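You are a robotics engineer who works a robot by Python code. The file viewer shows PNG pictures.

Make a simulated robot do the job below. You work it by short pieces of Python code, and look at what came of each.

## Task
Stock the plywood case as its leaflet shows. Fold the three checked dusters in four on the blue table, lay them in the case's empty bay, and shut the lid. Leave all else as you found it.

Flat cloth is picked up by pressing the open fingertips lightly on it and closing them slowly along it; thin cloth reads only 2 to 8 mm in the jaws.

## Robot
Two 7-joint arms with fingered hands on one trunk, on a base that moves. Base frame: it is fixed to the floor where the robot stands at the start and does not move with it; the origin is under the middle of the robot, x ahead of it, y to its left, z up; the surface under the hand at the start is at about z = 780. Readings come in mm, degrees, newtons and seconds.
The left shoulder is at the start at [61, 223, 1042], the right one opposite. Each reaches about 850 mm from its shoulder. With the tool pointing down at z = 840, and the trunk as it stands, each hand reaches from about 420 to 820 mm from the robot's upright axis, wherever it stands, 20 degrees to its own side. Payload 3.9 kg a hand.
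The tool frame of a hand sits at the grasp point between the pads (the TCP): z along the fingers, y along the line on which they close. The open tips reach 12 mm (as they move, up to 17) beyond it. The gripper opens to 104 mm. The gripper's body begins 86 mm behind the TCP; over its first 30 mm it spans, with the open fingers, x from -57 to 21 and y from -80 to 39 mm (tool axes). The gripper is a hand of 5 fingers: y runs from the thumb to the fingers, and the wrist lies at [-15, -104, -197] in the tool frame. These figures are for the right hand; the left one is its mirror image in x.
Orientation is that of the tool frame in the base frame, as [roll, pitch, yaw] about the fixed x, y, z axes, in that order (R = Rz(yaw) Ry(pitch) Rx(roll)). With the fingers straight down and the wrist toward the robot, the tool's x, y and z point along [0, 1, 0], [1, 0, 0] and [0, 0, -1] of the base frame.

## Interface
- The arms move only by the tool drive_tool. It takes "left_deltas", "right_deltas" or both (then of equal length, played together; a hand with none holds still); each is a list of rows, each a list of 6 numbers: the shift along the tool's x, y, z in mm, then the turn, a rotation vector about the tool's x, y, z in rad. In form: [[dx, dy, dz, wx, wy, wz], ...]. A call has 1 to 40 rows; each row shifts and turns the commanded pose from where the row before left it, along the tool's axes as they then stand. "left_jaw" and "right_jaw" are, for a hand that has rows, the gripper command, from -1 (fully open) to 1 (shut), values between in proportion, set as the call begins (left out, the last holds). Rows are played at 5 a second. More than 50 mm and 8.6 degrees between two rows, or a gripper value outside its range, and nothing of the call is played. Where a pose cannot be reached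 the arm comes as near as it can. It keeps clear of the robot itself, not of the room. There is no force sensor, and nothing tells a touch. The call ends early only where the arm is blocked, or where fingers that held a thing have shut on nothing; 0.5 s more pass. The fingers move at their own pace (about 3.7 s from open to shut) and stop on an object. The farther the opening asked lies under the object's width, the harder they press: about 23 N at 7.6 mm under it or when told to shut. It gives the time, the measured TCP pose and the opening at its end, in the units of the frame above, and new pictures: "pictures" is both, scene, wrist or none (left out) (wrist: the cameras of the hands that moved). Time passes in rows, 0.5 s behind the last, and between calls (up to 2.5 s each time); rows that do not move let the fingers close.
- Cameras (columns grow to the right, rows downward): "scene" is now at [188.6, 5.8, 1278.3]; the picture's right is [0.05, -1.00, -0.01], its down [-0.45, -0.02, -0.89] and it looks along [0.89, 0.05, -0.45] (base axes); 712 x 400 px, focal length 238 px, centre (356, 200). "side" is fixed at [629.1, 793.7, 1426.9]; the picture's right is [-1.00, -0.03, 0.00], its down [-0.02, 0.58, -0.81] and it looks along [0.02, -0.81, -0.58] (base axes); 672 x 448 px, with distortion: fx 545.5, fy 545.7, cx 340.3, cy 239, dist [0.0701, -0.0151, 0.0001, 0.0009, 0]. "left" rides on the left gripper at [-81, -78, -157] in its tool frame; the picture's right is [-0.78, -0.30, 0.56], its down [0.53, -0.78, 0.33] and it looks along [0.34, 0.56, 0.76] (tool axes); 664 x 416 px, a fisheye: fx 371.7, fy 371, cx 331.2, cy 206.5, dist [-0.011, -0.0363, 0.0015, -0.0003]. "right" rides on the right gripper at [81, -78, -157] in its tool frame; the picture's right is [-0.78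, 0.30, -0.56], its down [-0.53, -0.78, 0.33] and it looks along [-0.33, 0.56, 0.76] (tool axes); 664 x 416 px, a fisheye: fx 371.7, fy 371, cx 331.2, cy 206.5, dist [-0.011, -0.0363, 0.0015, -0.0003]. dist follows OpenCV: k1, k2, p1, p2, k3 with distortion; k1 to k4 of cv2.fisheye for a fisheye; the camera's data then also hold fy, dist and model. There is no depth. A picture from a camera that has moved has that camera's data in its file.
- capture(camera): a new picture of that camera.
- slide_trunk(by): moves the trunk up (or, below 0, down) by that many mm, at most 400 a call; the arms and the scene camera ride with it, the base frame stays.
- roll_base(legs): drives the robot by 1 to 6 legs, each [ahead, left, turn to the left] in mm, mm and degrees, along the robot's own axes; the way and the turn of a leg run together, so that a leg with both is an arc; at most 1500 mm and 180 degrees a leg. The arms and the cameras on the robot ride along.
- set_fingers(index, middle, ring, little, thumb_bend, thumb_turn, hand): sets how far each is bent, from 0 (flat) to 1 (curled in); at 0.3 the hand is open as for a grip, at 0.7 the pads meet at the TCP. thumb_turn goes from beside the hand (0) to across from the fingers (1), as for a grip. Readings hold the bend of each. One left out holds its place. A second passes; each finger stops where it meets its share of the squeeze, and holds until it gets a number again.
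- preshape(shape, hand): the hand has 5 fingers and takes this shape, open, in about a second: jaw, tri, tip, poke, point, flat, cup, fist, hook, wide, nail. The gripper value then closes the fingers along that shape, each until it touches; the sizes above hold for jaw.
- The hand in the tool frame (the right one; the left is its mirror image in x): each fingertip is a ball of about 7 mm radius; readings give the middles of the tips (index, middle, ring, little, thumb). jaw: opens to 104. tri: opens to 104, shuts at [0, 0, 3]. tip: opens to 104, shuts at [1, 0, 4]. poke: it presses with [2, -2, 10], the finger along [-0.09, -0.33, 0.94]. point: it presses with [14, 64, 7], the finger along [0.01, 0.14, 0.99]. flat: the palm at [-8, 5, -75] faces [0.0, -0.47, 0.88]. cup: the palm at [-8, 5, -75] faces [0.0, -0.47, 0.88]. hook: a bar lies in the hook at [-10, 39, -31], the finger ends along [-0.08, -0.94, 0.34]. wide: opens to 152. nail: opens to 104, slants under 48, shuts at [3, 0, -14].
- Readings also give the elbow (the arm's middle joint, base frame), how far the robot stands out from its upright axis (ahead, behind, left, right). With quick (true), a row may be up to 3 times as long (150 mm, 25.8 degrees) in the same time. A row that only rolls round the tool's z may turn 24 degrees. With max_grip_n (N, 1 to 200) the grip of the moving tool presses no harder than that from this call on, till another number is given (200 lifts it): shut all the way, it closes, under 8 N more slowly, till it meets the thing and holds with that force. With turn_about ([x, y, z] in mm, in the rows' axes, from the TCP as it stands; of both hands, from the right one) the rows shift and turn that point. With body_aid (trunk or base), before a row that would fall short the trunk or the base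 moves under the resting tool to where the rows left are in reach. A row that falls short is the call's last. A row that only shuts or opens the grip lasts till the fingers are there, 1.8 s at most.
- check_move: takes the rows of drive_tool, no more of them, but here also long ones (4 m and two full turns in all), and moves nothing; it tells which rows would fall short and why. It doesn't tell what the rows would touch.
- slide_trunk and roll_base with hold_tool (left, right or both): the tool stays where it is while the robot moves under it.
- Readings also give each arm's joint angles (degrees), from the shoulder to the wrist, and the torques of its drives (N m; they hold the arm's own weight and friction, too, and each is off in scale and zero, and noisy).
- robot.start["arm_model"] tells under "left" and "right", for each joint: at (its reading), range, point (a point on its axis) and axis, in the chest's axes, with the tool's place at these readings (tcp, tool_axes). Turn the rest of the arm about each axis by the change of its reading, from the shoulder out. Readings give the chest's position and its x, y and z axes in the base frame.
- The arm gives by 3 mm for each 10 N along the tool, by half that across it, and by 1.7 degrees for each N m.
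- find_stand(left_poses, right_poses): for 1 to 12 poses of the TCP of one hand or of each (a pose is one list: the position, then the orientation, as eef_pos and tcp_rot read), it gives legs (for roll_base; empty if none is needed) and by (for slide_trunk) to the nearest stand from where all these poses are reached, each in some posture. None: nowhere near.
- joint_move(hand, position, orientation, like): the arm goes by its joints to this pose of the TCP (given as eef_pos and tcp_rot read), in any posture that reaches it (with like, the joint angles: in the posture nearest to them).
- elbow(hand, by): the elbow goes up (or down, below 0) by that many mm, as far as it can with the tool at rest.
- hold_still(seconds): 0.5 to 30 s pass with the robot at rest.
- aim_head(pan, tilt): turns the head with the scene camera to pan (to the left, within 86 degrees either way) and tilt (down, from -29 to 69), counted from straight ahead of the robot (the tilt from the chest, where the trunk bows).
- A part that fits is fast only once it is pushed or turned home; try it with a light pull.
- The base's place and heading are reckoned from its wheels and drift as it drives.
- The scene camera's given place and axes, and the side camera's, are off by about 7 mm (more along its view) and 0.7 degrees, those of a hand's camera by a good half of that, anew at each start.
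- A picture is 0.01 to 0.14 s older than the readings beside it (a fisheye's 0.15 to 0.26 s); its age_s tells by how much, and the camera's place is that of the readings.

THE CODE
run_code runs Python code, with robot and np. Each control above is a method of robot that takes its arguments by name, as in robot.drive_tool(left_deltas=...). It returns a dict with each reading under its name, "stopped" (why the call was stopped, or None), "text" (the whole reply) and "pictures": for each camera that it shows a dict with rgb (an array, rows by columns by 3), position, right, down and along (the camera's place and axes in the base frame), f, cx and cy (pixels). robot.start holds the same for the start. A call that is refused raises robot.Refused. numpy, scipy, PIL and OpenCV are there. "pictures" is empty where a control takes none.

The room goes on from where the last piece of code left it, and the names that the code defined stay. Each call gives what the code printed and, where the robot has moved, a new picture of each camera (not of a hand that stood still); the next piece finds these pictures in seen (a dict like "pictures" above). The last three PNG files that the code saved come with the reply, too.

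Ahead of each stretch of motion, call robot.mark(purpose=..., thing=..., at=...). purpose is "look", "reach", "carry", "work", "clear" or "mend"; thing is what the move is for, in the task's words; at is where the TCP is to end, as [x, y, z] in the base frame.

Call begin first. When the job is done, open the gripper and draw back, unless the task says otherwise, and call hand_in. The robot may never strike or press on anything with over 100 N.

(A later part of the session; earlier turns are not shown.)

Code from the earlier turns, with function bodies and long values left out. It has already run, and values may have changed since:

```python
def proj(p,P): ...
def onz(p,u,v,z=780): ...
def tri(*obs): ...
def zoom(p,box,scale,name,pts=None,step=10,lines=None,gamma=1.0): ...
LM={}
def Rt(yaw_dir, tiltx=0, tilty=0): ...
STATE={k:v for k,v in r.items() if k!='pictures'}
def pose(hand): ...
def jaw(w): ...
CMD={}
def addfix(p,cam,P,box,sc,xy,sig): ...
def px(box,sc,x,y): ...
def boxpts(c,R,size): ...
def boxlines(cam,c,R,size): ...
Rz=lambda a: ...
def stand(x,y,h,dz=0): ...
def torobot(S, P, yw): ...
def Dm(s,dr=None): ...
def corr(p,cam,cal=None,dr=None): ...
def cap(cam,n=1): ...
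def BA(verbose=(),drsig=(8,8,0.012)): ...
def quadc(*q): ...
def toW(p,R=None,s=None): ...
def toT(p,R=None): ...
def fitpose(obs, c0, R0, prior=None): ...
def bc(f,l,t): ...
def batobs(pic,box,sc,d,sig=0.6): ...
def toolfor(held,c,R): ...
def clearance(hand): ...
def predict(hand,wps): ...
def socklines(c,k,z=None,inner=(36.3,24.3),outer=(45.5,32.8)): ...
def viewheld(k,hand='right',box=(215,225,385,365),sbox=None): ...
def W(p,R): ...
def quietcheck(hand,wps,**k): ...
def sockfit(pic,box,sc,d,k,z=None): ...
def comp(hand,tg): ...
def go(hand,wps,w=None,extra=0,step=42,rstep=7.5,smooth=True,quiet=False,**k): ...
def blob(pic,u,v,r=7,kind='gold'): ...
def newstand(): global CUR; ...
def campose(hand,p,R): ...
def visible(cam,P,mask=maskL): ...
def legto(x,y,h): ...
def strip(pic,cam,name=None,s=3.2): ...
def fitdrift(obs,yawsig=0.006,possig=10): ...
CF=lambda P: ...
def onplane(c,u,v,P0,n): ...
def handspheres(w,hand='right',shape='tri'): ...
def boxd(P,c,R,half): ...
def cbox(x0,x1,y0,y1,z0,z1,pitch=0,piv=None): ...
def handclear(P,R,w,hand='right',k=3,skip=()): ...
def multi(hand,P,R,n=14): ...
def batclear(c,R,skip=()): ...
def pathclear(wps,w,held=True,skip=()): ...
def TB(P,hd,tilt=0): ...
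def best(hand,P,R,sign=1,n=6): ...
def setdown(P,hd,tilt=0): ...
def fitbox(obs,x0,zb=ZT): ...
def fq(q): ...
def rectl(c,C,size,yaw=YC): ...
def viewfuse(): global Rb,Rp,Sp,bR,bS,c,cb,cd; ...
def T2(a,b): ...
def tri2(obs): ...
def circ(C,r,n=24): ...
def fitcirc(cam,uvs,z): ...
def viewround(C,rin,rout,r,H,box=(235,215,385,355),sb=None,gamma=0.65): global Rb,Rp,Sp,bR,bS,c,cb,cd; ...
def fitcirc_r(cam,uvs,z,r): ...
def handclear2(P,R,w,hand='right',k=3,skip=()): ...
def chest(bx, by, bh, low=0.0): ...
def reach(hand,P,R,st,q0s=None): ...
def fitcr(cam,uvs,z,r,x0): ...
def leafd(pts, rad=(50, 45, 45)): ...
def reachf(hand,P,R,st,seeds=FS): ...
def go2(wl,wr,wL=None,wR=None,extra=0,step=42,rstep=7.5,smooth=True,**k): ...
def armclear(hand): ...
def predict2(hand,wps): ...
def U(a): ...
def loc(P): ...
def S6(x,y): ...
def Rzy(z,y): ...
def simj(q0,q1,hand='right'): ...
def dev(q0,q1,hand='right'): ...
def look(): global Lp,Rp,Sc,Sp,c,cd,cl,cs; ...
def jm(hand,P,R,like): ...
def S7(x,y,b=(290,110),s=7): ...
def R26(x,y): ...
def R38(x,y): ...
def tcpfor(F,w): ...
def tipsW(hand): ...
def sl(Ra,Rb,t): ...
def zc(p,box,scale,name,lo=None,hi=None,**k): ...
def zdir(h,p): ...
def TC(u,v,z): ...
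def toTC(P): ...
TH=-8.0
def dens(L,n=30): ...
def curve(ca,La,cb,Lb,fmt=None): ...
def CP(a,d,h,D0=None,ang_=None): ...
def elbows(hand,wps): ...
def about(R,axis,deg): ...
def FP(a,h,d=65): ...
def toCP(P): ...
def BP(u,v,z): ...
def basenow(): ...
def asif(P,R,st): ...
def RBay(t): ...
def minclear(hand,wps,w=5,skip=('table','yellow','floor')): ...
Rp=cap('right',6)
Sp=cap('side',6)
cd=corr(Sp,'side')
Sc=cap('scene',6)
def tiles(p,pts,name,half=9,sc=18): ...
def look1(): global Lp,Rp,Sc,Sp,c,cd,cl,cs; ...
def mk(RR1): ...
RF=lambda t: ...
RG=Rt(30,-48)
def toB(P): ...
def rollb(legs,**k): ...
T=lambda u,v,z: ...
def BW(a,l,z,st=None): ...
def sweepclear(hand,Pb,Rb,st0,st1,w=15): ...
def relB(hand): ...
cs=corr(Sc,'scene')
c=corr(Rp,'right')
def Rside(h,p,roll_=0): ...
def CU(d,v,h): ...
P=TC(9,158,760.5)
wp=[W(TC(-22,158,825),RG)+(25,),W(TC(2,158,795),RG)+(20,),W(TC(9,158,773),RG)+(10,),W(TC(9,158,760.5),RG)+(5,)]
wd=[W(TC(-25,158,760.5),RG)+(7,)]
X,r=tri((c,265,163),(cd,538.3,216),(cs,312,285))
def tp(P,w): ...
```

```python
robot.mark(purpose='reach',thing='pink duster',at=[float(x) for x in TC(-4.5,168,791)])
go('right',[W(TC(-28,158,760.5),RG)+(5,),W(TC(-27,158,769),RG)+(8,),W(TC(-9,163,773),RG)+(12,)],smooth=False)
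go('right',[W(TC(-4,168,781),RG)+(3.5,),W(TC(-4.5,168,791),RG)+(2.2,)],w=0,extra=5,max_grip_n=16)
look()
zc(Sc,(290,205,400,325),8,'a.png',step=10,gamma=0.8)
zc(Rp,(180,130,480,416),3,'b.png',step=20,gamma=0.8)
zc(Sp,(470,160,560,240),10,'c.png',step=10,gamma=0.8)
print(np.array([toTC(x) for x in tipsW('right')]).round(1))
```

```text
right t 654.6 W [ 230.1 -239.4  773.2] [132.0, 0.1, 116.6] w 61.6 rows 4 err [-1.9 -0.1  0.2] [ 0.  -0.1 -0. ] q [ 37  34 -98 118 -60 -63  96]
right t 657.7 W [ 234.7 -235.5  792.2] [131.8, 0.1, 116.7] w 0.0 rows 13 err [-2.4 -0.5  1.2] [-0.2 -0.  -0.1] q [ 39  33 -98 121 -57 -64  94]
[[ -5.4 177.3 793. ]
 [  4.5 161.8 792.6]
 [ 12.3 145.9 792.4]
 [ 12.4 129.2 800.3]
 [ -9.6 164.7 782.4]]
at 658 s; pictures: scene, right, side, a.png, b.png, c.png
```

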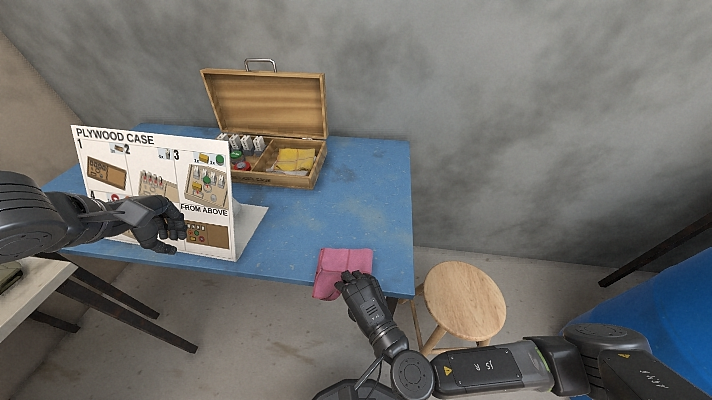

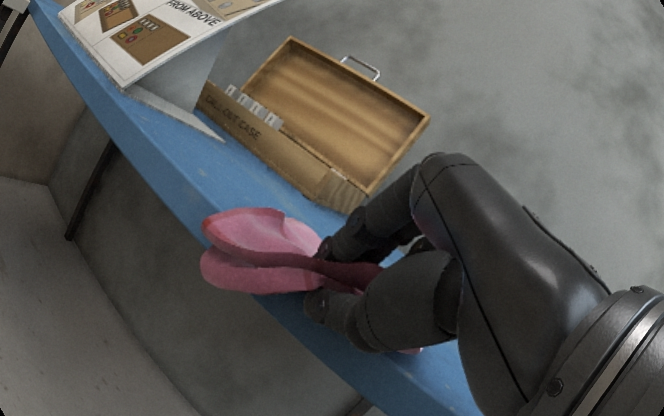

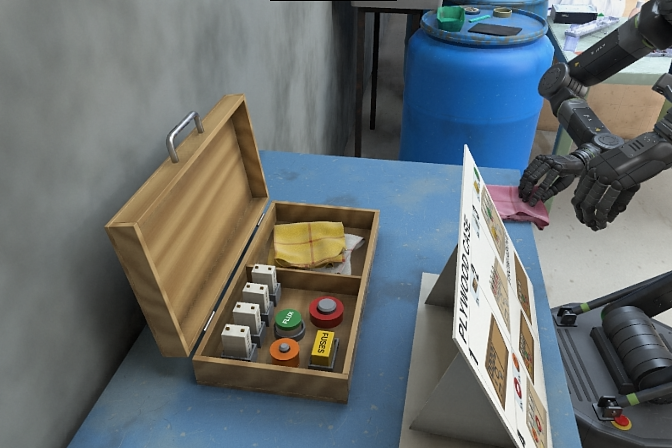

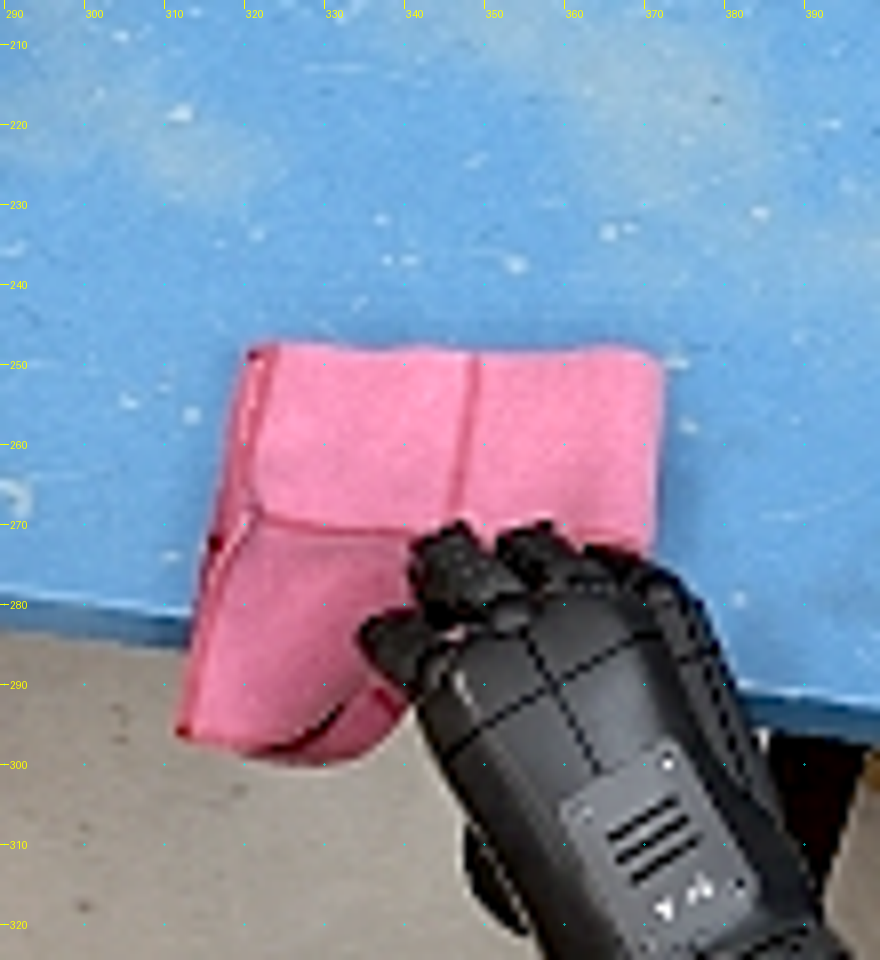

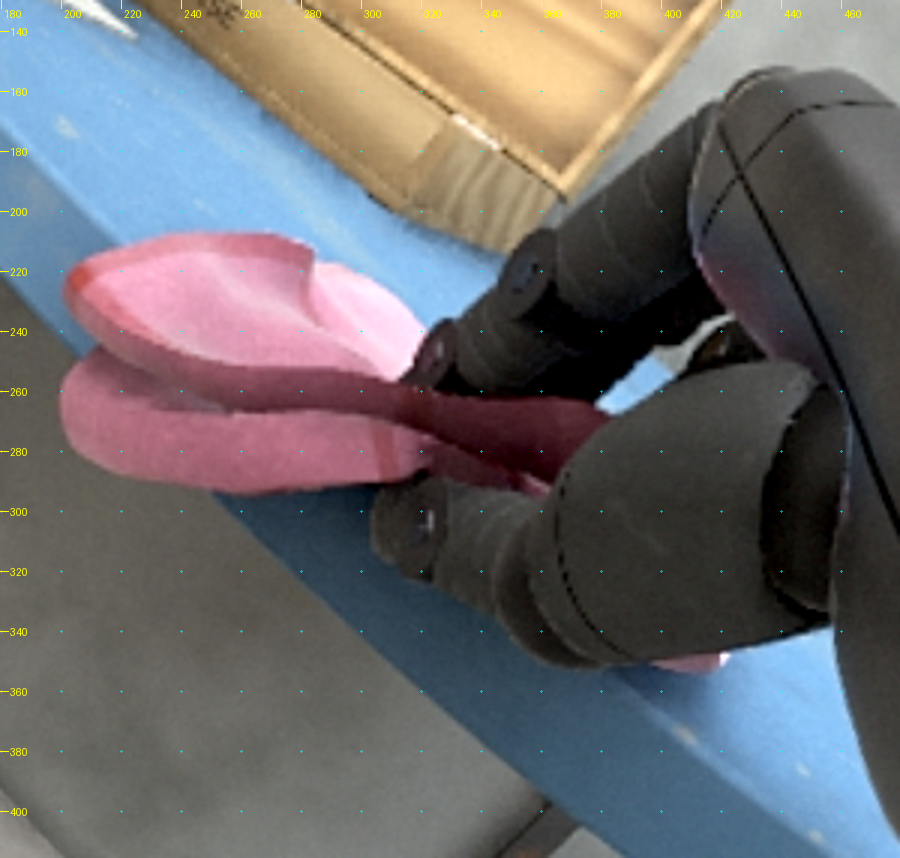

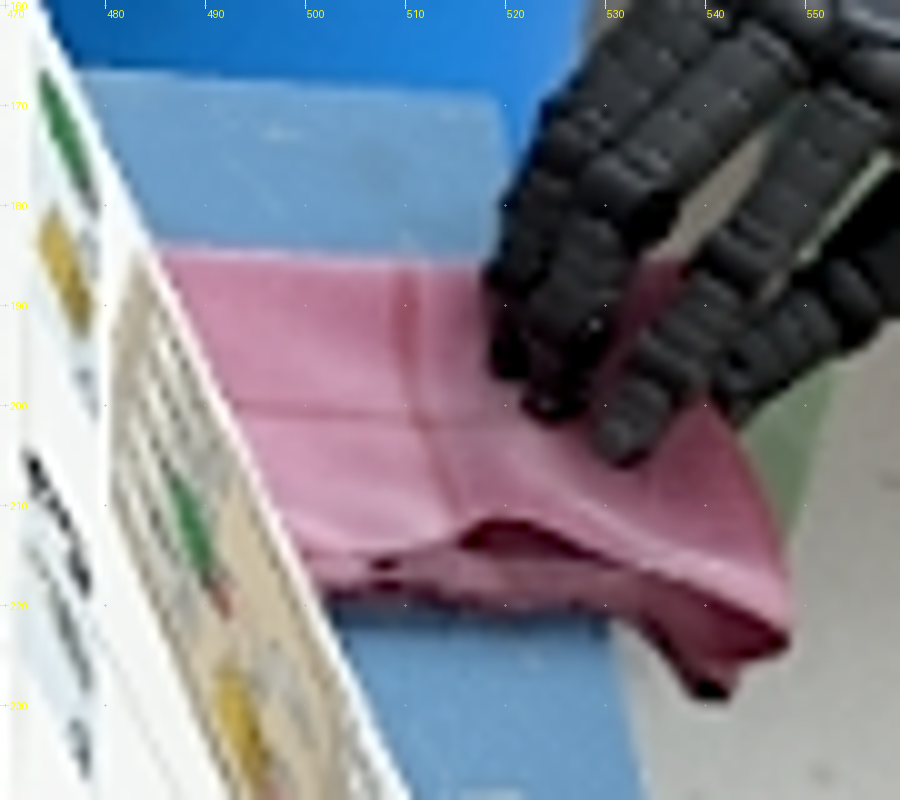

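```python
wl=[W(TC(-13,168,812),RG)+(12,),W(TC(15,150,880),Rt(25,-47))+(25,),W(np.array([425,-370,965.]),Rt(8,-45))+(35,)]
chk=quietcheck('right',wl);print(chk)
if chk.startswith('every'):
    robot.mark(purpose='carry',thing='pink duster',at=[425,-370,965])
    go('right',wl)
look()
zoom(Sc,(300,100,560,330),4,'a.png',step=0,gamma=0.8)
zoom(Rp,(0,0,664,416),1.5,'b.png',step=0,gamma=0.8)
zc(Sp,(380,60,560,240),5,'c.png',step=10,gamma=0.8)
print(basenow())
```

```text
every row is in reach
right t 661.0 W [ 423.9 -369.9  965.4] [134.8, -0.1, 94.6] w 0.0 rows 12 err [-1.1  0.2  0.4] [-0.2  0.   0.1] q [ 62  43 -73 124 -12 -70  79]
(np.float64(-127.37081683146495), np.float64(-269.9525030950805), np.float64(0.25453878779415096))
at 662 s; pictures: scene, right, side, a.png, b.png, c.png
```

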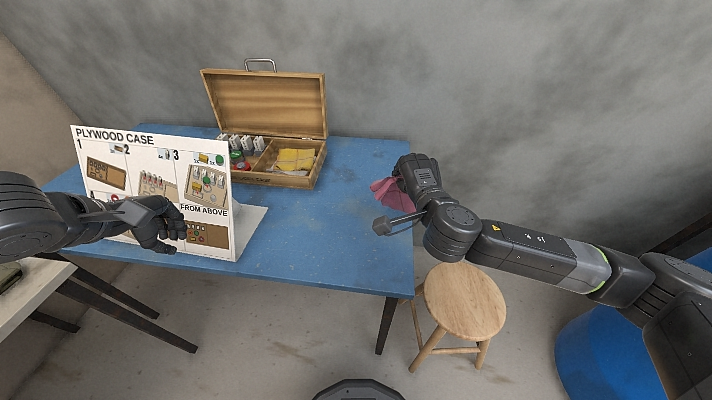

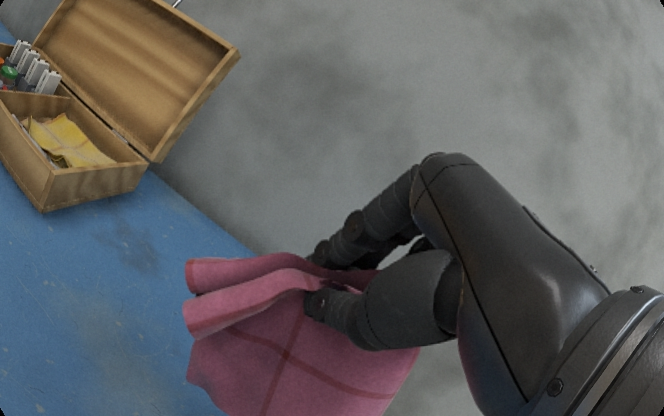

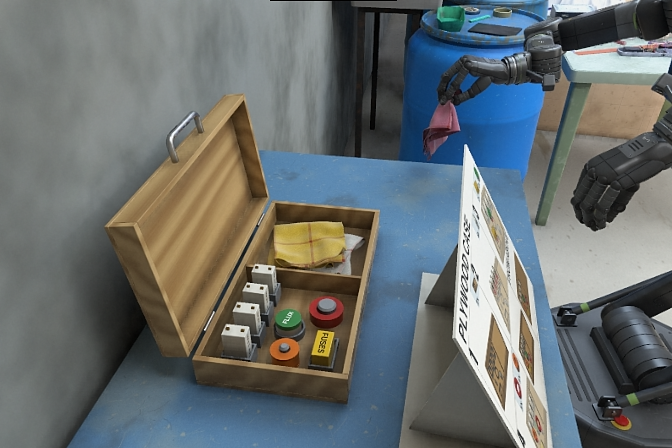

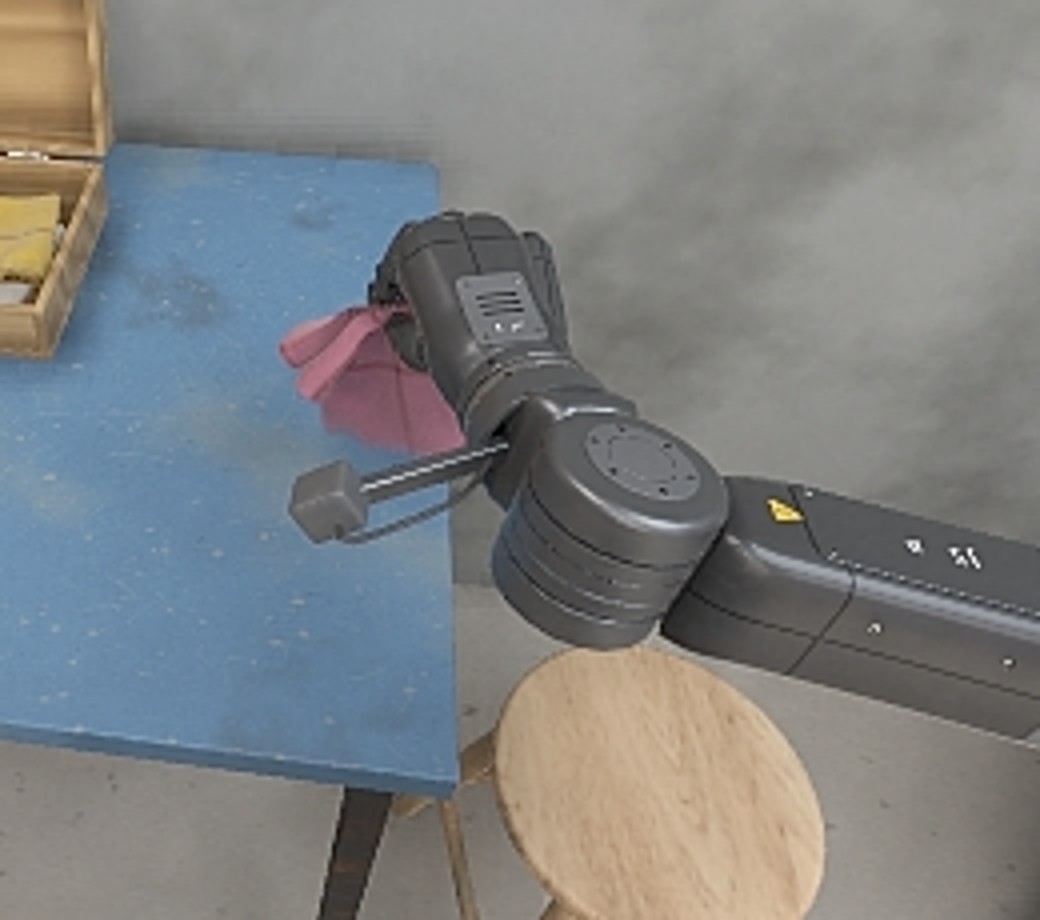

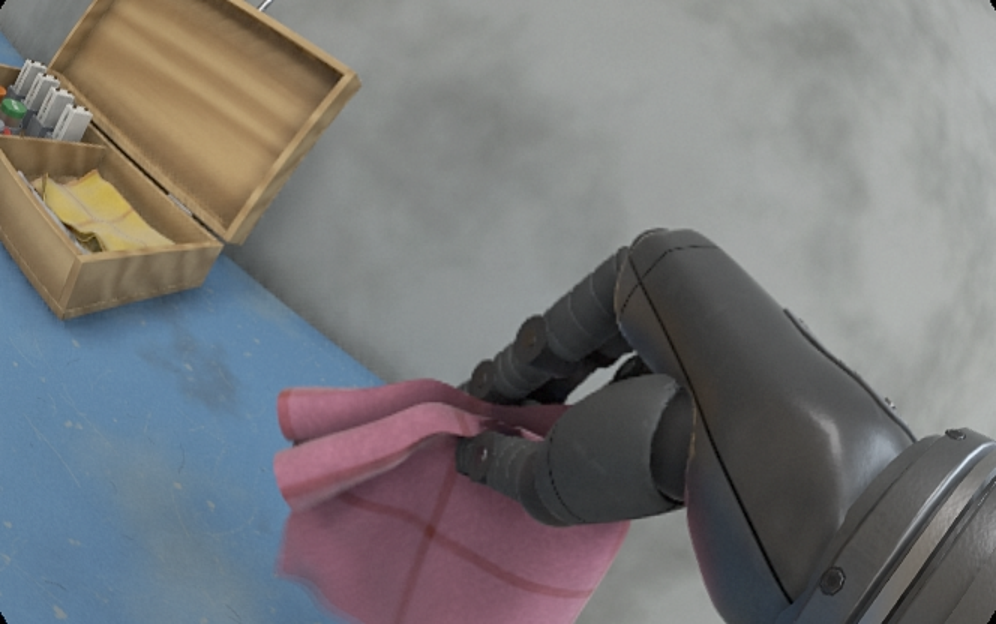

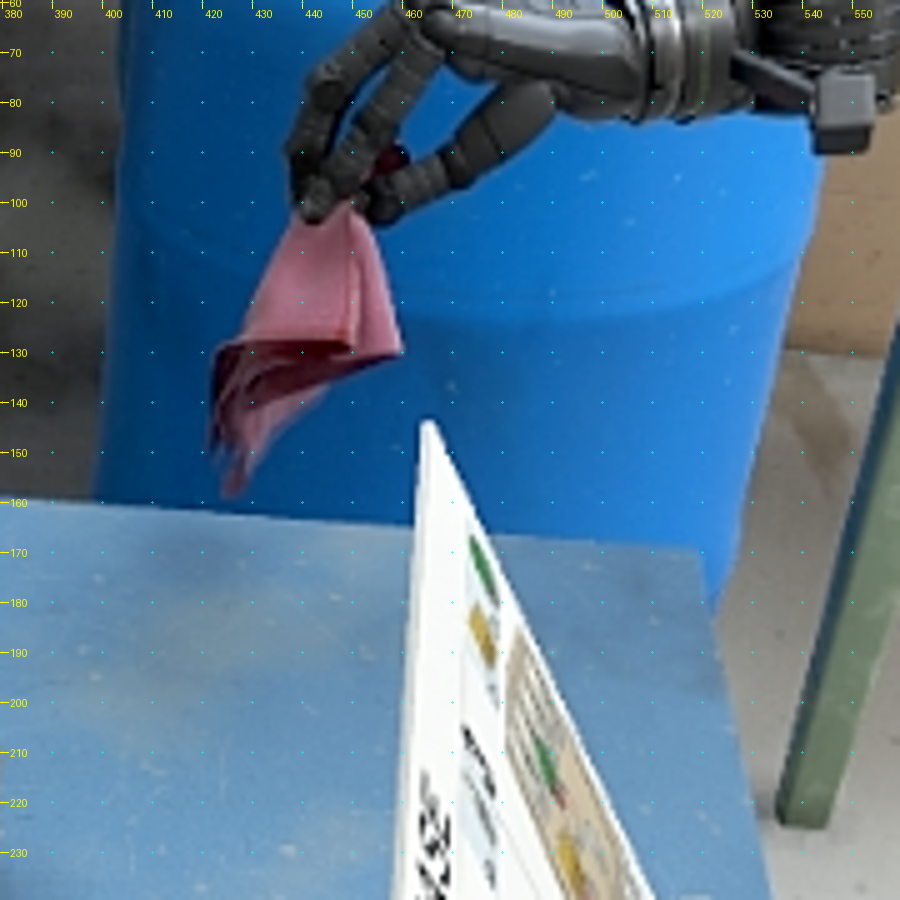

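```python
st0=basenow(); st1=(25,-150,15)
ok=True
for h in ('left','right'):
    s=sweepclear(h,*relB(h),st0,st1); print(h,s, BW(*relB(h)[0],st=st1).round(0)); ok&=s[0][1]>25
print(legto(*st1))
if ok:
    robot.mark(purpose='carry',thing='pink duster',at=[float(x) for x in BW(*relB('right')[0],st=st1)])
    rollb([legto(*st1)])
    look()
    zoom(Sc,(200,60,560,330),3,'a.png',step=0,gamma=0.8)
    zc(Sp,(230,60,480,310),4,'c.png',step=0,gamma=0.8)
```

```text
left [('leaf', 99.0), ('front', 313.0), ('left', 318.6)] [302. 277. 955.]
right [('leaf', 94.6), ('front', 108.8), ('right', 108.8)] [ 584. -106.  965.]
Traceback (most recent call last):
  File "code379", line 5, in <module>
    print(legto(*st1))
          ~~~~~^^^^^^
  File "code62", line 12, in legto
    d=Rz(-bh)@[q[0]-bx,q[1]-by,0];dh=(h-bh+180)%360-180;return arc(d[0],d[1],dh)
                                                               ~~~^^^^^^^^^^^^^^
TypeError: 'list' object is not callable
at 662 s; pictures: none, as the robot has not moved
```

```python
import linecache
def arc(dx,dy,h):
    a=np.radians(h)
    if abs(a)<1e-6: return [float(dx),float(dy),0.]
    V=np.array([[np.sin(a),-(1-np.cos(a))],[1-np.cos(a),np.sin(a)]])/a
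    v=np.linalg.solve(V,[dx,dy]);return [float(v[0]),float(v[1]),float(h)]
print(legto(*st1))
robot.mark(purpose='carry',thing='pink duster',at=[float(x) for x in BW(*relB('right')[0],st=st1)])
rollb([legto(*st1)])
look()
zoom(Sc,(200,60,560,330),3,'a.png',step=0,gamma=0.8)
zc(Sp,(230,60,480,310),4,'c.png',step=0,gamma=0.8)
print(LM.keys())
```

```text
[167.4053898488176, 98.94014488935723, 14.74546121220584]
None [24.5, -163.5, 11.3] [  27.8 -151.9   14.7] 663.8
dict_keys(['Af', 'An', 'BLt', 'BRt', 'Bf', 'Bn', 'Cf', 'Cn', 'FLb', 'FLt', 'FRb', 'FRt', 'S1', 'S2', 'S3', 'S4', 'fh', 'lfB', 'lfL', 'lfR', 'lidL', 'lidR', 'peg', 'pin', 'ring', 'spool', 'tFR', 'w1', 'w2', 'fuse', 'tin', 'w3', 'w4', 'w5', 'h1', 'h2', 'S1flo', 'S1nlo', 'S1nro', 'S2flo', 'S2nlo', 'S2nro', 'b1f', 'b1n', 'h13f', 'h13n', 'h14f', 'h14n', 'h15f', 'h15n', 'h7f', 'h7n', 'h8f', 'h8n', 'h22f', 'h22n', 'lfRb', 'lfLb'])
at 665 s; pictures: scene, right, left, side, a.png, c.png
```

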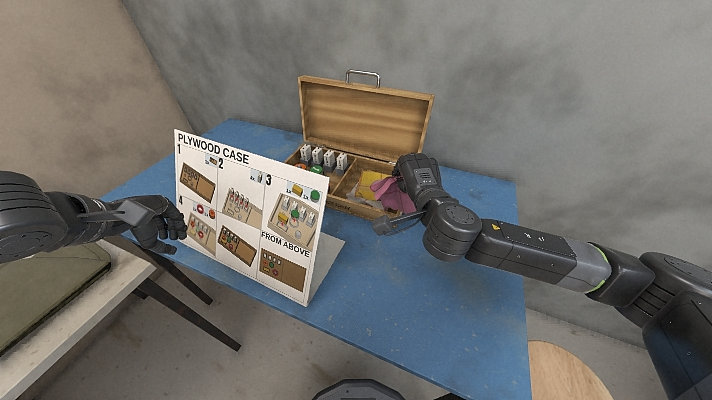

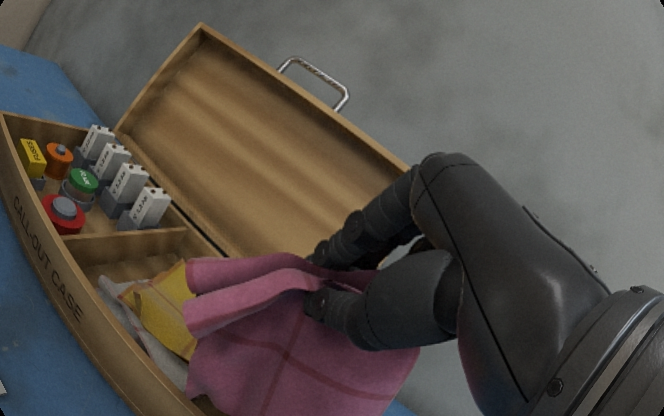

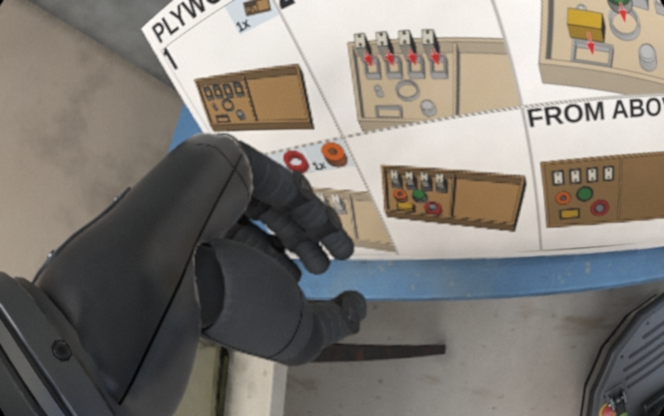

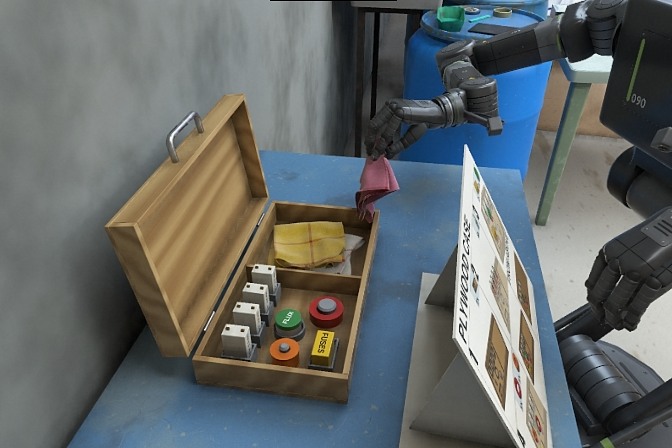

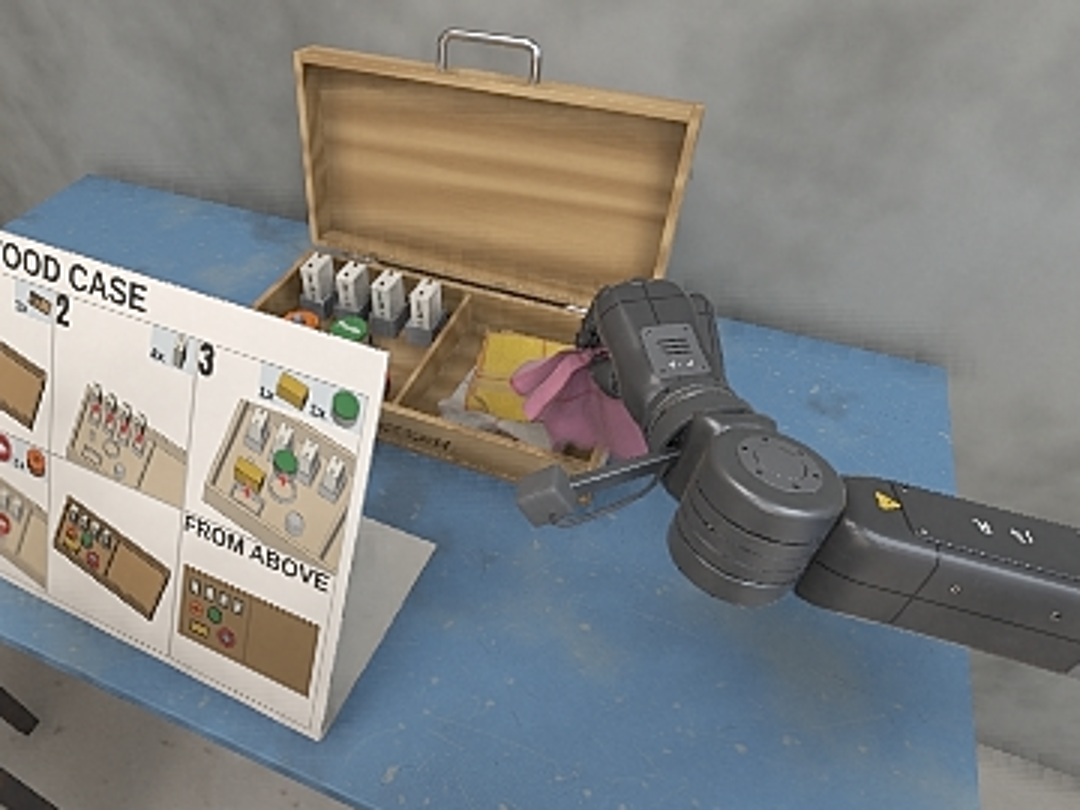

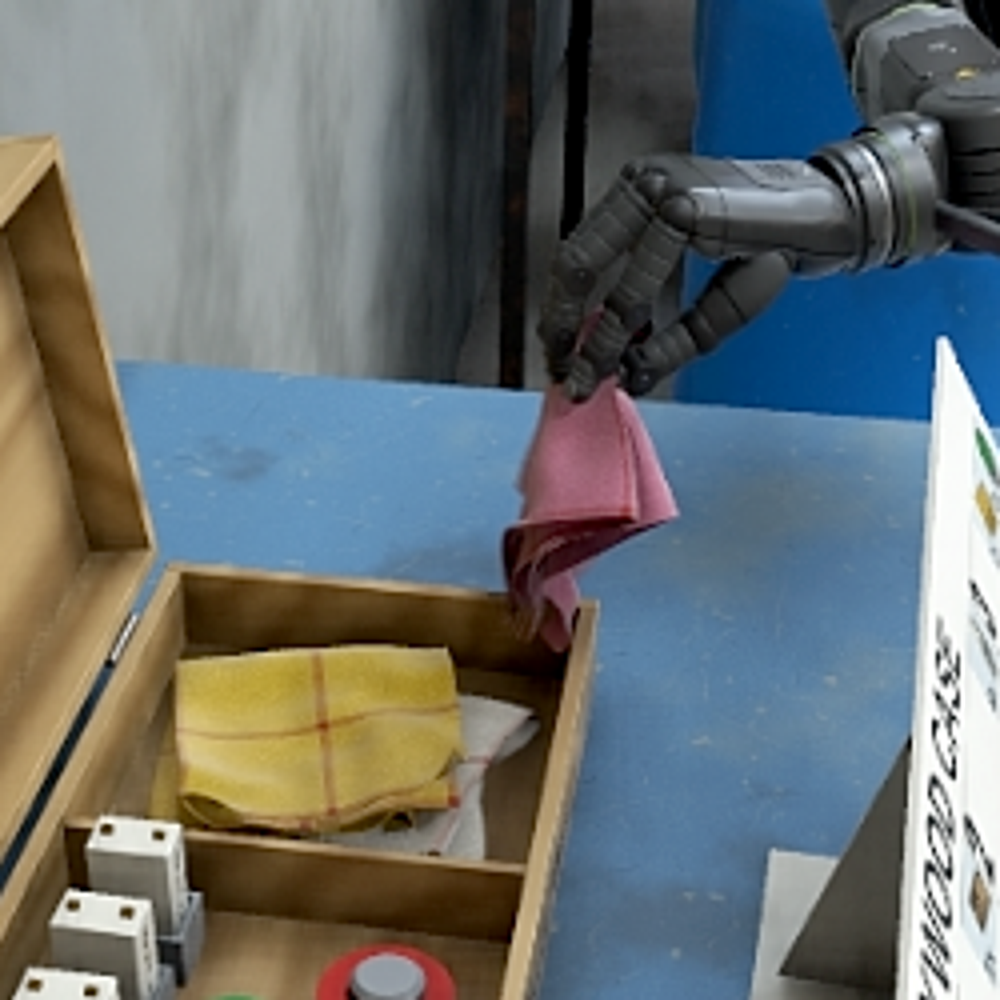

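```python
names=['lidL','lidR','lfL','lfR','lfRb','FRt','BLt']
pts=[proj(cs,LM[n])[0] for n in names]
tiles(Sc,pts,'a.png',half=9,sc=9)
ks=sorted([k for k in linecache.cache if k.startswith('code')],key=lambda s:int(s[4:]))
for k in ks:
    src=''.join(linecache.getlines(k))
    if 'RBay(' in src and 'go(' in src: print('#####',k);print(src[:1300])
```

```text
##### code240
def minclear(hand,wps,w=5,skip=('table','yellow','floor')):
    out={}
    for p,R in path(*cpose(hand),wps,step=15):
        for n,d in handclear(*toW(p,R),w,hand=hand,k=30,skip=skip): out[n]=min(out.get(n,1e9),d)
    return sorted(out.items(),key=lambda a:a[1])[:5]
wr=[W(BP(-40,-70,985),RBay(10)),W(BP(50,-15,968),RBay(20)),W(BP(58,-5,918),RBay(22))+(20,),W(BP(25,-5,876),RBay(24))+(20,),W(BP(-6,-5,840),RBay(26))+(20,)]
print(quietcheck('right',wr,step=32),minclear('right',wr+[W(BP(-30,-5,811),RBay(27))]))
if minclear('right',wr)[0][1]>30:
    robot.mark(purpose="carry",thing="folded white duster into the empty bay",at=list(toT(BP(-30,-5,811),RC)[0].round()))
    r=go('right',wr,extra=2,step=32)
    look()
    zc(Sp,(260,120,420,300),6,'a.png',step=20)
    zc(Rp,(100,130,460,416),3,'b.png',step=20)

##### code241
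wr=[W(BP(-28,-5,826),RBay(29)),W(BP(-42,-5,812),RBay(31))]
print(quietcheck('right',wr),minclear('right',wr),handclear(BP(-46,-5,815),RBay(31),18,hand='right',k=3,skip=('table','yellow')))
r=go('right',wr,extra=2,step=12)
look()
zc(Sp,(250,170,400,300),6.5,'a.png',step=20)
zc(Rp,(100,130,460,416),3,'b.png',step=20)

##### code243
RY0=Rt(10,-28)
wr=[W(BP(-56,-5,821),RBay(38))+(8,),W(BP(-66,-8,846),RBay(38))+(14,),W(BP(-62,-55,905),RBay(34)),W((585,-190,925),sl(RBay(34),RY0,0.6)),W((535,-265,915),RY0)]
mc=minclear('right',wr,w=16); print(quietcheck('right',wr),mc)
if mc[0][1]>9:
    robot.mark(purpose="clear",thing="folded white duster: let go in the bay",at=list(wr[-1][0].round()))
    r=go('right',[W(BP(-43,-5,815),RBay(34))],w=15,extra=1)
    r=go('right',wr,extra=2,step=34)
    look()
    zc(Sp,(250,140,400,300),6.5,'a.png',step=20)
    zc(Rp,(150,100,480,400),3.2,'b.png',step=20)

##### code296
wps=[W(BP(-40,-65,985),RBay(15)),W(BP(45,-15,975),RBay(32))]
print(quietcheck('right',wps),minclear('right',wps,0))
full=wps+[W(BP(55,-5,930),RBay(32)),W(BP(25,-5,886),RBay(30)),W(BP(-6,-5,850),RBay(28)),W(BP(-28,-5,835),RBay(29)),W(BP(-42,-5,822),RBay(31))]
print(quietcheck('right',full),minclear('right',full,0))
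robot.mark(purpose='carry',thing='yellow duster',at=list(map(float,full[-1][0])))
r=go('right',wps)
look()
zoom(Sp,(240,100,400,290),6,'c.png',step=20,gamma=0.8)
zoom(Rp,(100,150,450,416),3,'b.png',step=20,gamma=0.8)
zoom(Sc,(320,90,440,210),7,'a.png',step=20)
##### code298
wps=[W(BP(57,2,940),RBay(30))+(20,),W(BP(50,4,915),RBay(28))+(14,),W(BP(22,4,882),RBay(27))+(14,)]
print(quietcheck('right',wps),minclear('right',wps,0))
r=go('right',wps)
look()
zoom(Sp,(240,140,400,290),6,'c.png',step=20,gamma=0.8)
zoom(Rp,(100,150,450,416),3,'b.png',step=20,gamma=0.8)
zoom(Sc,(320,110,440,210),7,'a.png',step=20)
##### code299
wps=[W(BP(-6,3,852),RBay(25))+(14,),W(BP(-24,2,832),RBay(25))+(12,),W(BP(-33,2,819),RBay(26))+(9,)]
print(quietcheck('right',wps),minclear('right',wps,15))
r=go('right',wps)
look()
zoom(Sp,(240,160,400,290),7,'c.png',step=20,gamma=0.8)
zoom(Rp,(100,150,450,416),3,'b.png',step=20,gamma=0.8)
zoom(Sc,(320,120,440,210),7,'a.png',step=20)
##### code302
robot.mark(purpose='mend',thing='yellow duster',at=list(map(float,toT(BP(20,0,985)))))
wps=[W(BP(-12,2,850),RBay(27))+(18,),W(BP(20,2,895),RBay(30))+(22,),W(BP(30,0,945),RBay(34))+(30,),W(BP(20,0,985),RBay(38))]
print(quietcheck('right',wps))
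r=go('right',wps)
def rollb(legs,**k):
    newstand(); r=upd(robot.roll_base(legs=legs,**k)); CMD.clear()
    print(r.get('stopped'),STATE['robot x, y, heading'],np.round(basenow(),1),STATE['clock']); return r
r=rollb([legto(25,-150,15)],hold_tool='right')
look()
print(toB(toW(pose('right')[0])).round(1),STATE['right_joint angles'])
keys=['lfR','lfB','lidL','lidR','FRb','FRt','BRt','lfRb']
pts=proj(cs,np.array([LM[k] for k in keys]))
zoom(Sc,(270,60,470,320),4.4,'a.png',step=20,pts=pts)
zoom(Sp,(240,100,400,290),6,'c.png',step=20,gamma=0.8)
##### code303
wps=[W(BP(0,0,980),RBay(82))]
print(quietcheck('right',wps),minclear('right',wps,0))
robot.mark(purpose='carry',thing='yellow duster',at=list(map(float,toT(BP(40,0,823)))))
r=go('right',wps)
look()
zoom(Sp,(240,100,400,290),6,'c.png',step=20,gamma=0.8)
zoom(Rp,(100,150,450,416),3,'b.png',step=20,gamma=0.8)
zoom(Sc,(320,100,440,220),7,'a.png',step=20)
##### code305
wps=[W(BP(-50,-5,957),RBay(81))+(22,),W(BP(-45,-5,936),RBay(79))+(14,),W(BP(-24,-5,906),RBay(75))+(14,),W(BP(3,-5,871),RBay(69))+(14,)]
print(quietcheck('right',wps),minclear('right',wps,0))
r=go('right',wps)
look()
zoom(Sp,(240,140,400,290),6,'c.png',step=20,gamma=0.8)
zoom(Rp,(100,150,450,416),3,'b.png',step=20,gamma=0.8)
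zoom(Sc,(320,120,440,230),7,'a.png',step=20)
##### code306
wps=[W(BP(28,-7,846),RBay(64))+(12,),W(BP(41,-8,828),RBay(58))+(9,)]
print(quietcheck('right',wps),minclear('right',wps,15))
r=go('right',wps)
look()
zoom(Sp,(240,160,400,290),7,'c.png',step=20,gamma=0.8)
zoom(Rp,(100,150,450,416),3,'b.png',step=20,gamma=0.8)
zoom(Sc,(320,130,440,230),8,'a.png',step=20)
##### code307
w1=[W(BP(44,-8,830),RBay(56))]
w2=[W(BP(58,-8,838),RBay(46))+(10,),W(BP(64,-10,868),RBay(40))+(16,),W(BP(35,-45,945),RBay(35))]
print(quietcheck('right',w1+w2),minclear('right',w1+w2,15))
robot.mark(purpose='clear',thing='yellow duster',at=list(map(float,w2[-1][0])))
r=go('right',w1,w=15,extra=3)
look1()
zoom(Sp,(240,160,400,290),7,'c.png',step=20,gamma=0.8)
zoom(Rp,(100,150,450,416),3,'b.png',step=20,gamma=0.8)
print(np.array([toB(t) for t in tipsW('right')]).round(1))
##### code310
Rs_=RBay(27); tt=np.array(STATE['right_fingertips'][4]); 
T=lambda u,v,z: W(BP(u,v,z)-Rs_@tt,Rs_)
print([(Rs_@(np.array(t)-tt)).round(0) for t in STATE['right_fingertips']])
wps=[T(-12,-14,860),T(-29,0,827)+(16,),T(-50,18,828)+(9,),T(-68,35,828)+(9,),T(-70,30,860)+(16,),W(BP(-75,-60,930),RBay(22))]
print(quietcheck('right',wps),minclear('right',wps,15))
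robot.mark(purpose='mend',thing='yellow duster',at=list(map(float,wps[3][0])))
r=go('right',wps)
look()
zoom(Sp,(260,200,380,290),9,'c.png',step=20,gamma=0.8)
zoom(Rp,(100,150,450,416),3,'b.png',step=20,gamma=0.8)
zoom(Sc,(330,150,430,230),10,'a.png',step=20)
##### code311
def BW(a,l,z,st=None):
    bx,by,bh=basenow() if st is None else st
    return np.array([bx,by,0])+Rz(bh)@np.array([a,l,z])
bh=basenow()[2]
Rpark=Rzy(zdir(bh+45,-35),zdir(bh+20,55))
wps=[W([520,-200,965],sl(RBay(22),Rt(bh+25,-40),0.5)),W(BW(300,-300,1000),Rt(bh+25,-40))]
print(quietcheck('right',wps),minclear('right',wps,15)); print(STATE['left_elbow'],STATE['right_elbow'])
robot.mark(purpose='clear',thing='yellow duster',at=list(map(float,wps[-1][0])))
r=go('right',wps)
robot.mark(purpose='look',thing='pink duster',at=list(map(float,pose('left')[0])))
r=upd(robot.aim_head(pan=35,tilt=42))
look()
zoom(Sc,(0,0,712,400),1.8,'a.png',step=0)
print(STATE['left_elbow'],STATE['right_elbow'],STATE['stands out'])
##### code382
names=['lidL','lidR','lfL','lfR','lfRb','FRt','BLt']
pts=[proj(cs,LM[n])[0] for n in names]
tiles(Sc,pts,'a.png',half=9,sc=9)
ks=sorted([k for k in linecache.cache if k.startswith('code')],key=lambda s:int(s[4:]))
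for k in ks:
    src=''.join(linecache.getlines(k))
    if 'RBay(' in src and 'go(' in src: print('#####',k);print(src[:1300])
at 665 s; pictures: t.png, a.png
```

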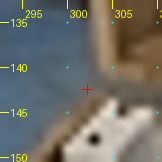

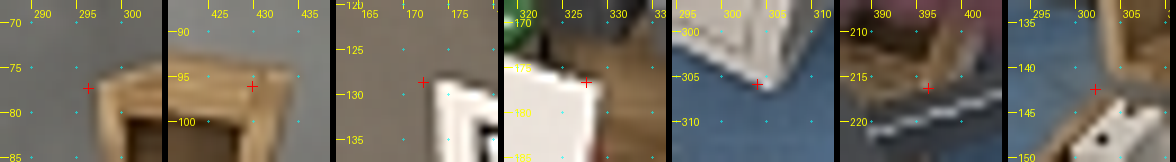

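```python
names=['lidL','lfL','lfR','lfRb']
pts=[proj(cs,LM[n])[0] for n in names]
tiles(Sc,pts,'a.png',half=7,sc=20)
names2=['lidL','BLt','FLt','ring','spool']
pts=[proj(c,LM[n])[0] for n in names2]; print(np.round(pts,1))
zoom(Rp,(0,0,300,260),4,'b.png',step=20,pts=pts,gamma=0.8)
```

```text
[[198.4  19.9]
 [107.1 130.9]
 [ -4.5 105.6]
 [ 76.2 188.1]
 [332.2 379.9]]
at 665 s; pictures: t.png, a.png, b.png
```

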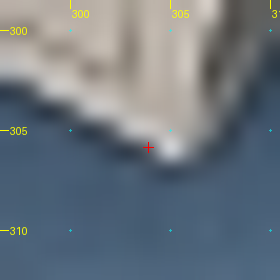

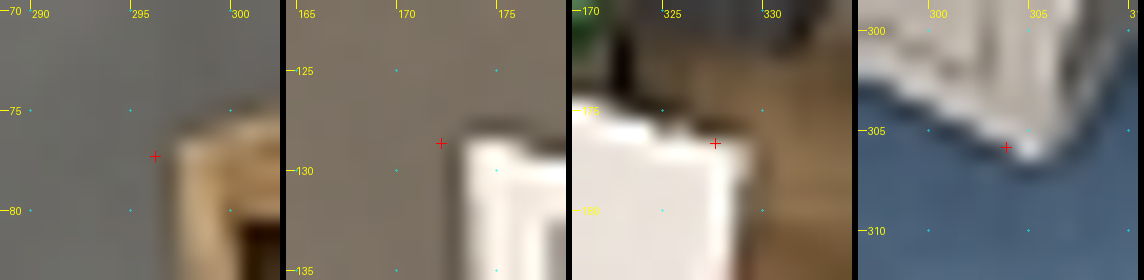

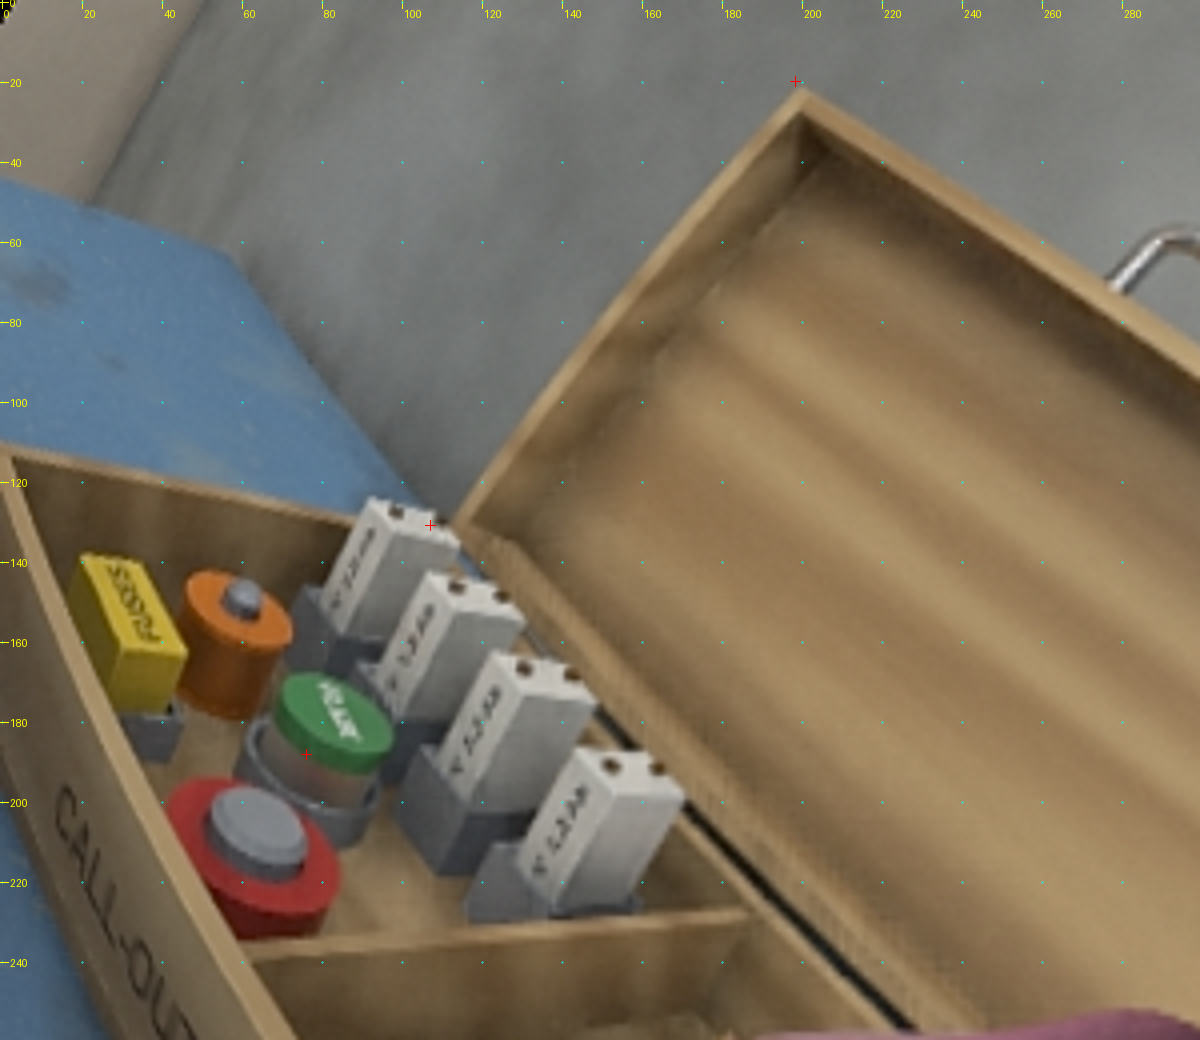

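```python
fitdrift([(Sc,LM['lidL'],(297.5,76.6)),(Sc,LM['lfL'],(173.4,128.4)),(Sc,LM['lfR'],(329.3,176.5)),(Sc,LM['lfRb'],(305.3,306.6)),(Rp,LM['lidL'],(200,21))])
CMD.clear(); print(basenow(), toB(toW(pose('right')[0])).round(1))
wps=[W(BP(-50,-45,995),RBay(40)),W(BP(-25,-5,985),RBay(82))]
chk=quietcheck('right',wps);mc=minclear('right',wps,0);print(chk,mc)
for t in (40,60,82): print(t,RBay(t).T.round(2).tolist())
```

```text
drift [-7.6 48.2] 3.41 res px [-0.1  0.7  0.2  0.3  0.   0.3 -0.1 -0.5  0.  -0.1]
(np.float64(27.595944820643528), np.float64(-149.19187293055964), np.float64(14.707967448758959)) [-99.9 -93.1 965. ]
every row is in reach [('leaf', 74.6), ('lidR', 83.2), ('lidT', 83.3), ('lidP', 103.8), ('front', 120.1)]
40 [[-0.23, 0.92, 0.3], [0.96, 0.18, 0.19], [0.12, 0.34, -0.93]]
60 [[-0.11, 0.91, 0.41], [0.97, 0.18, -0.14], [-0.2, 0.38, -0.9]]
82 [[0.06, 0.88, 0.47], [0.85, 0.2, -0.48], [-0.52, 0.43, -0.74]]
at 666 s; pictures: scene, side
```

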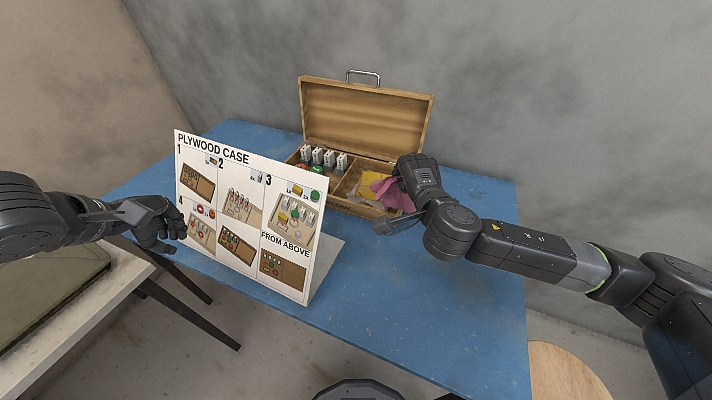

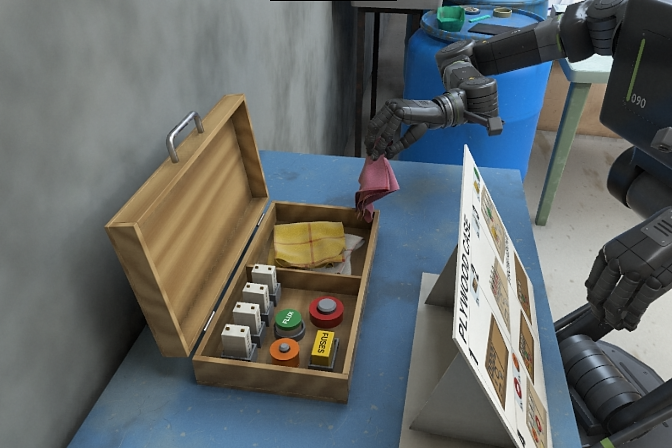

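```python
robot.mark(purpose='carry',thing='pink duster',at=[float(x) for x in W(BP(41,-8,838),RBay(58))[0]])
wps=[W(BP(-65,-45,985),RBay(40)),W(BP(-45,-5,975),RBay(82))]
chk=quietcheck('right',wps);mc=minclear('right',wps,0);print(chk,mc)
if chk.startswith('every') and mc[0][1]>30:
    go('right',wps,extra=1)
look()
zoom(Sp,(240,120,420,300),6,'c.png',step=20,gamma=0.8)
zoom(Rp,(50,130,450,416),2.7,'b.png',step=20,gamma=0.8)
zoom(Sc,(320,100,440,230),8,'a.png',step=20)
```

```text
every row is in reach [('leaf', 73.6), ('lidR', 100.6), ('lidT', 104.6), ('front', 118.1), ('right', 118.8)]
right t 669.5 W [648.5 -26.9 975.7] [-147.1, -27.9, 82.7] w 0.0 rows 12 err [-1.2 -0.2  0.7] [-0.1  0.1 -0. ] q [ 84  13 -53  51  74 -85  50]
at 670 s; pictures: scene, right, side, c.png, b.png, a.png
```

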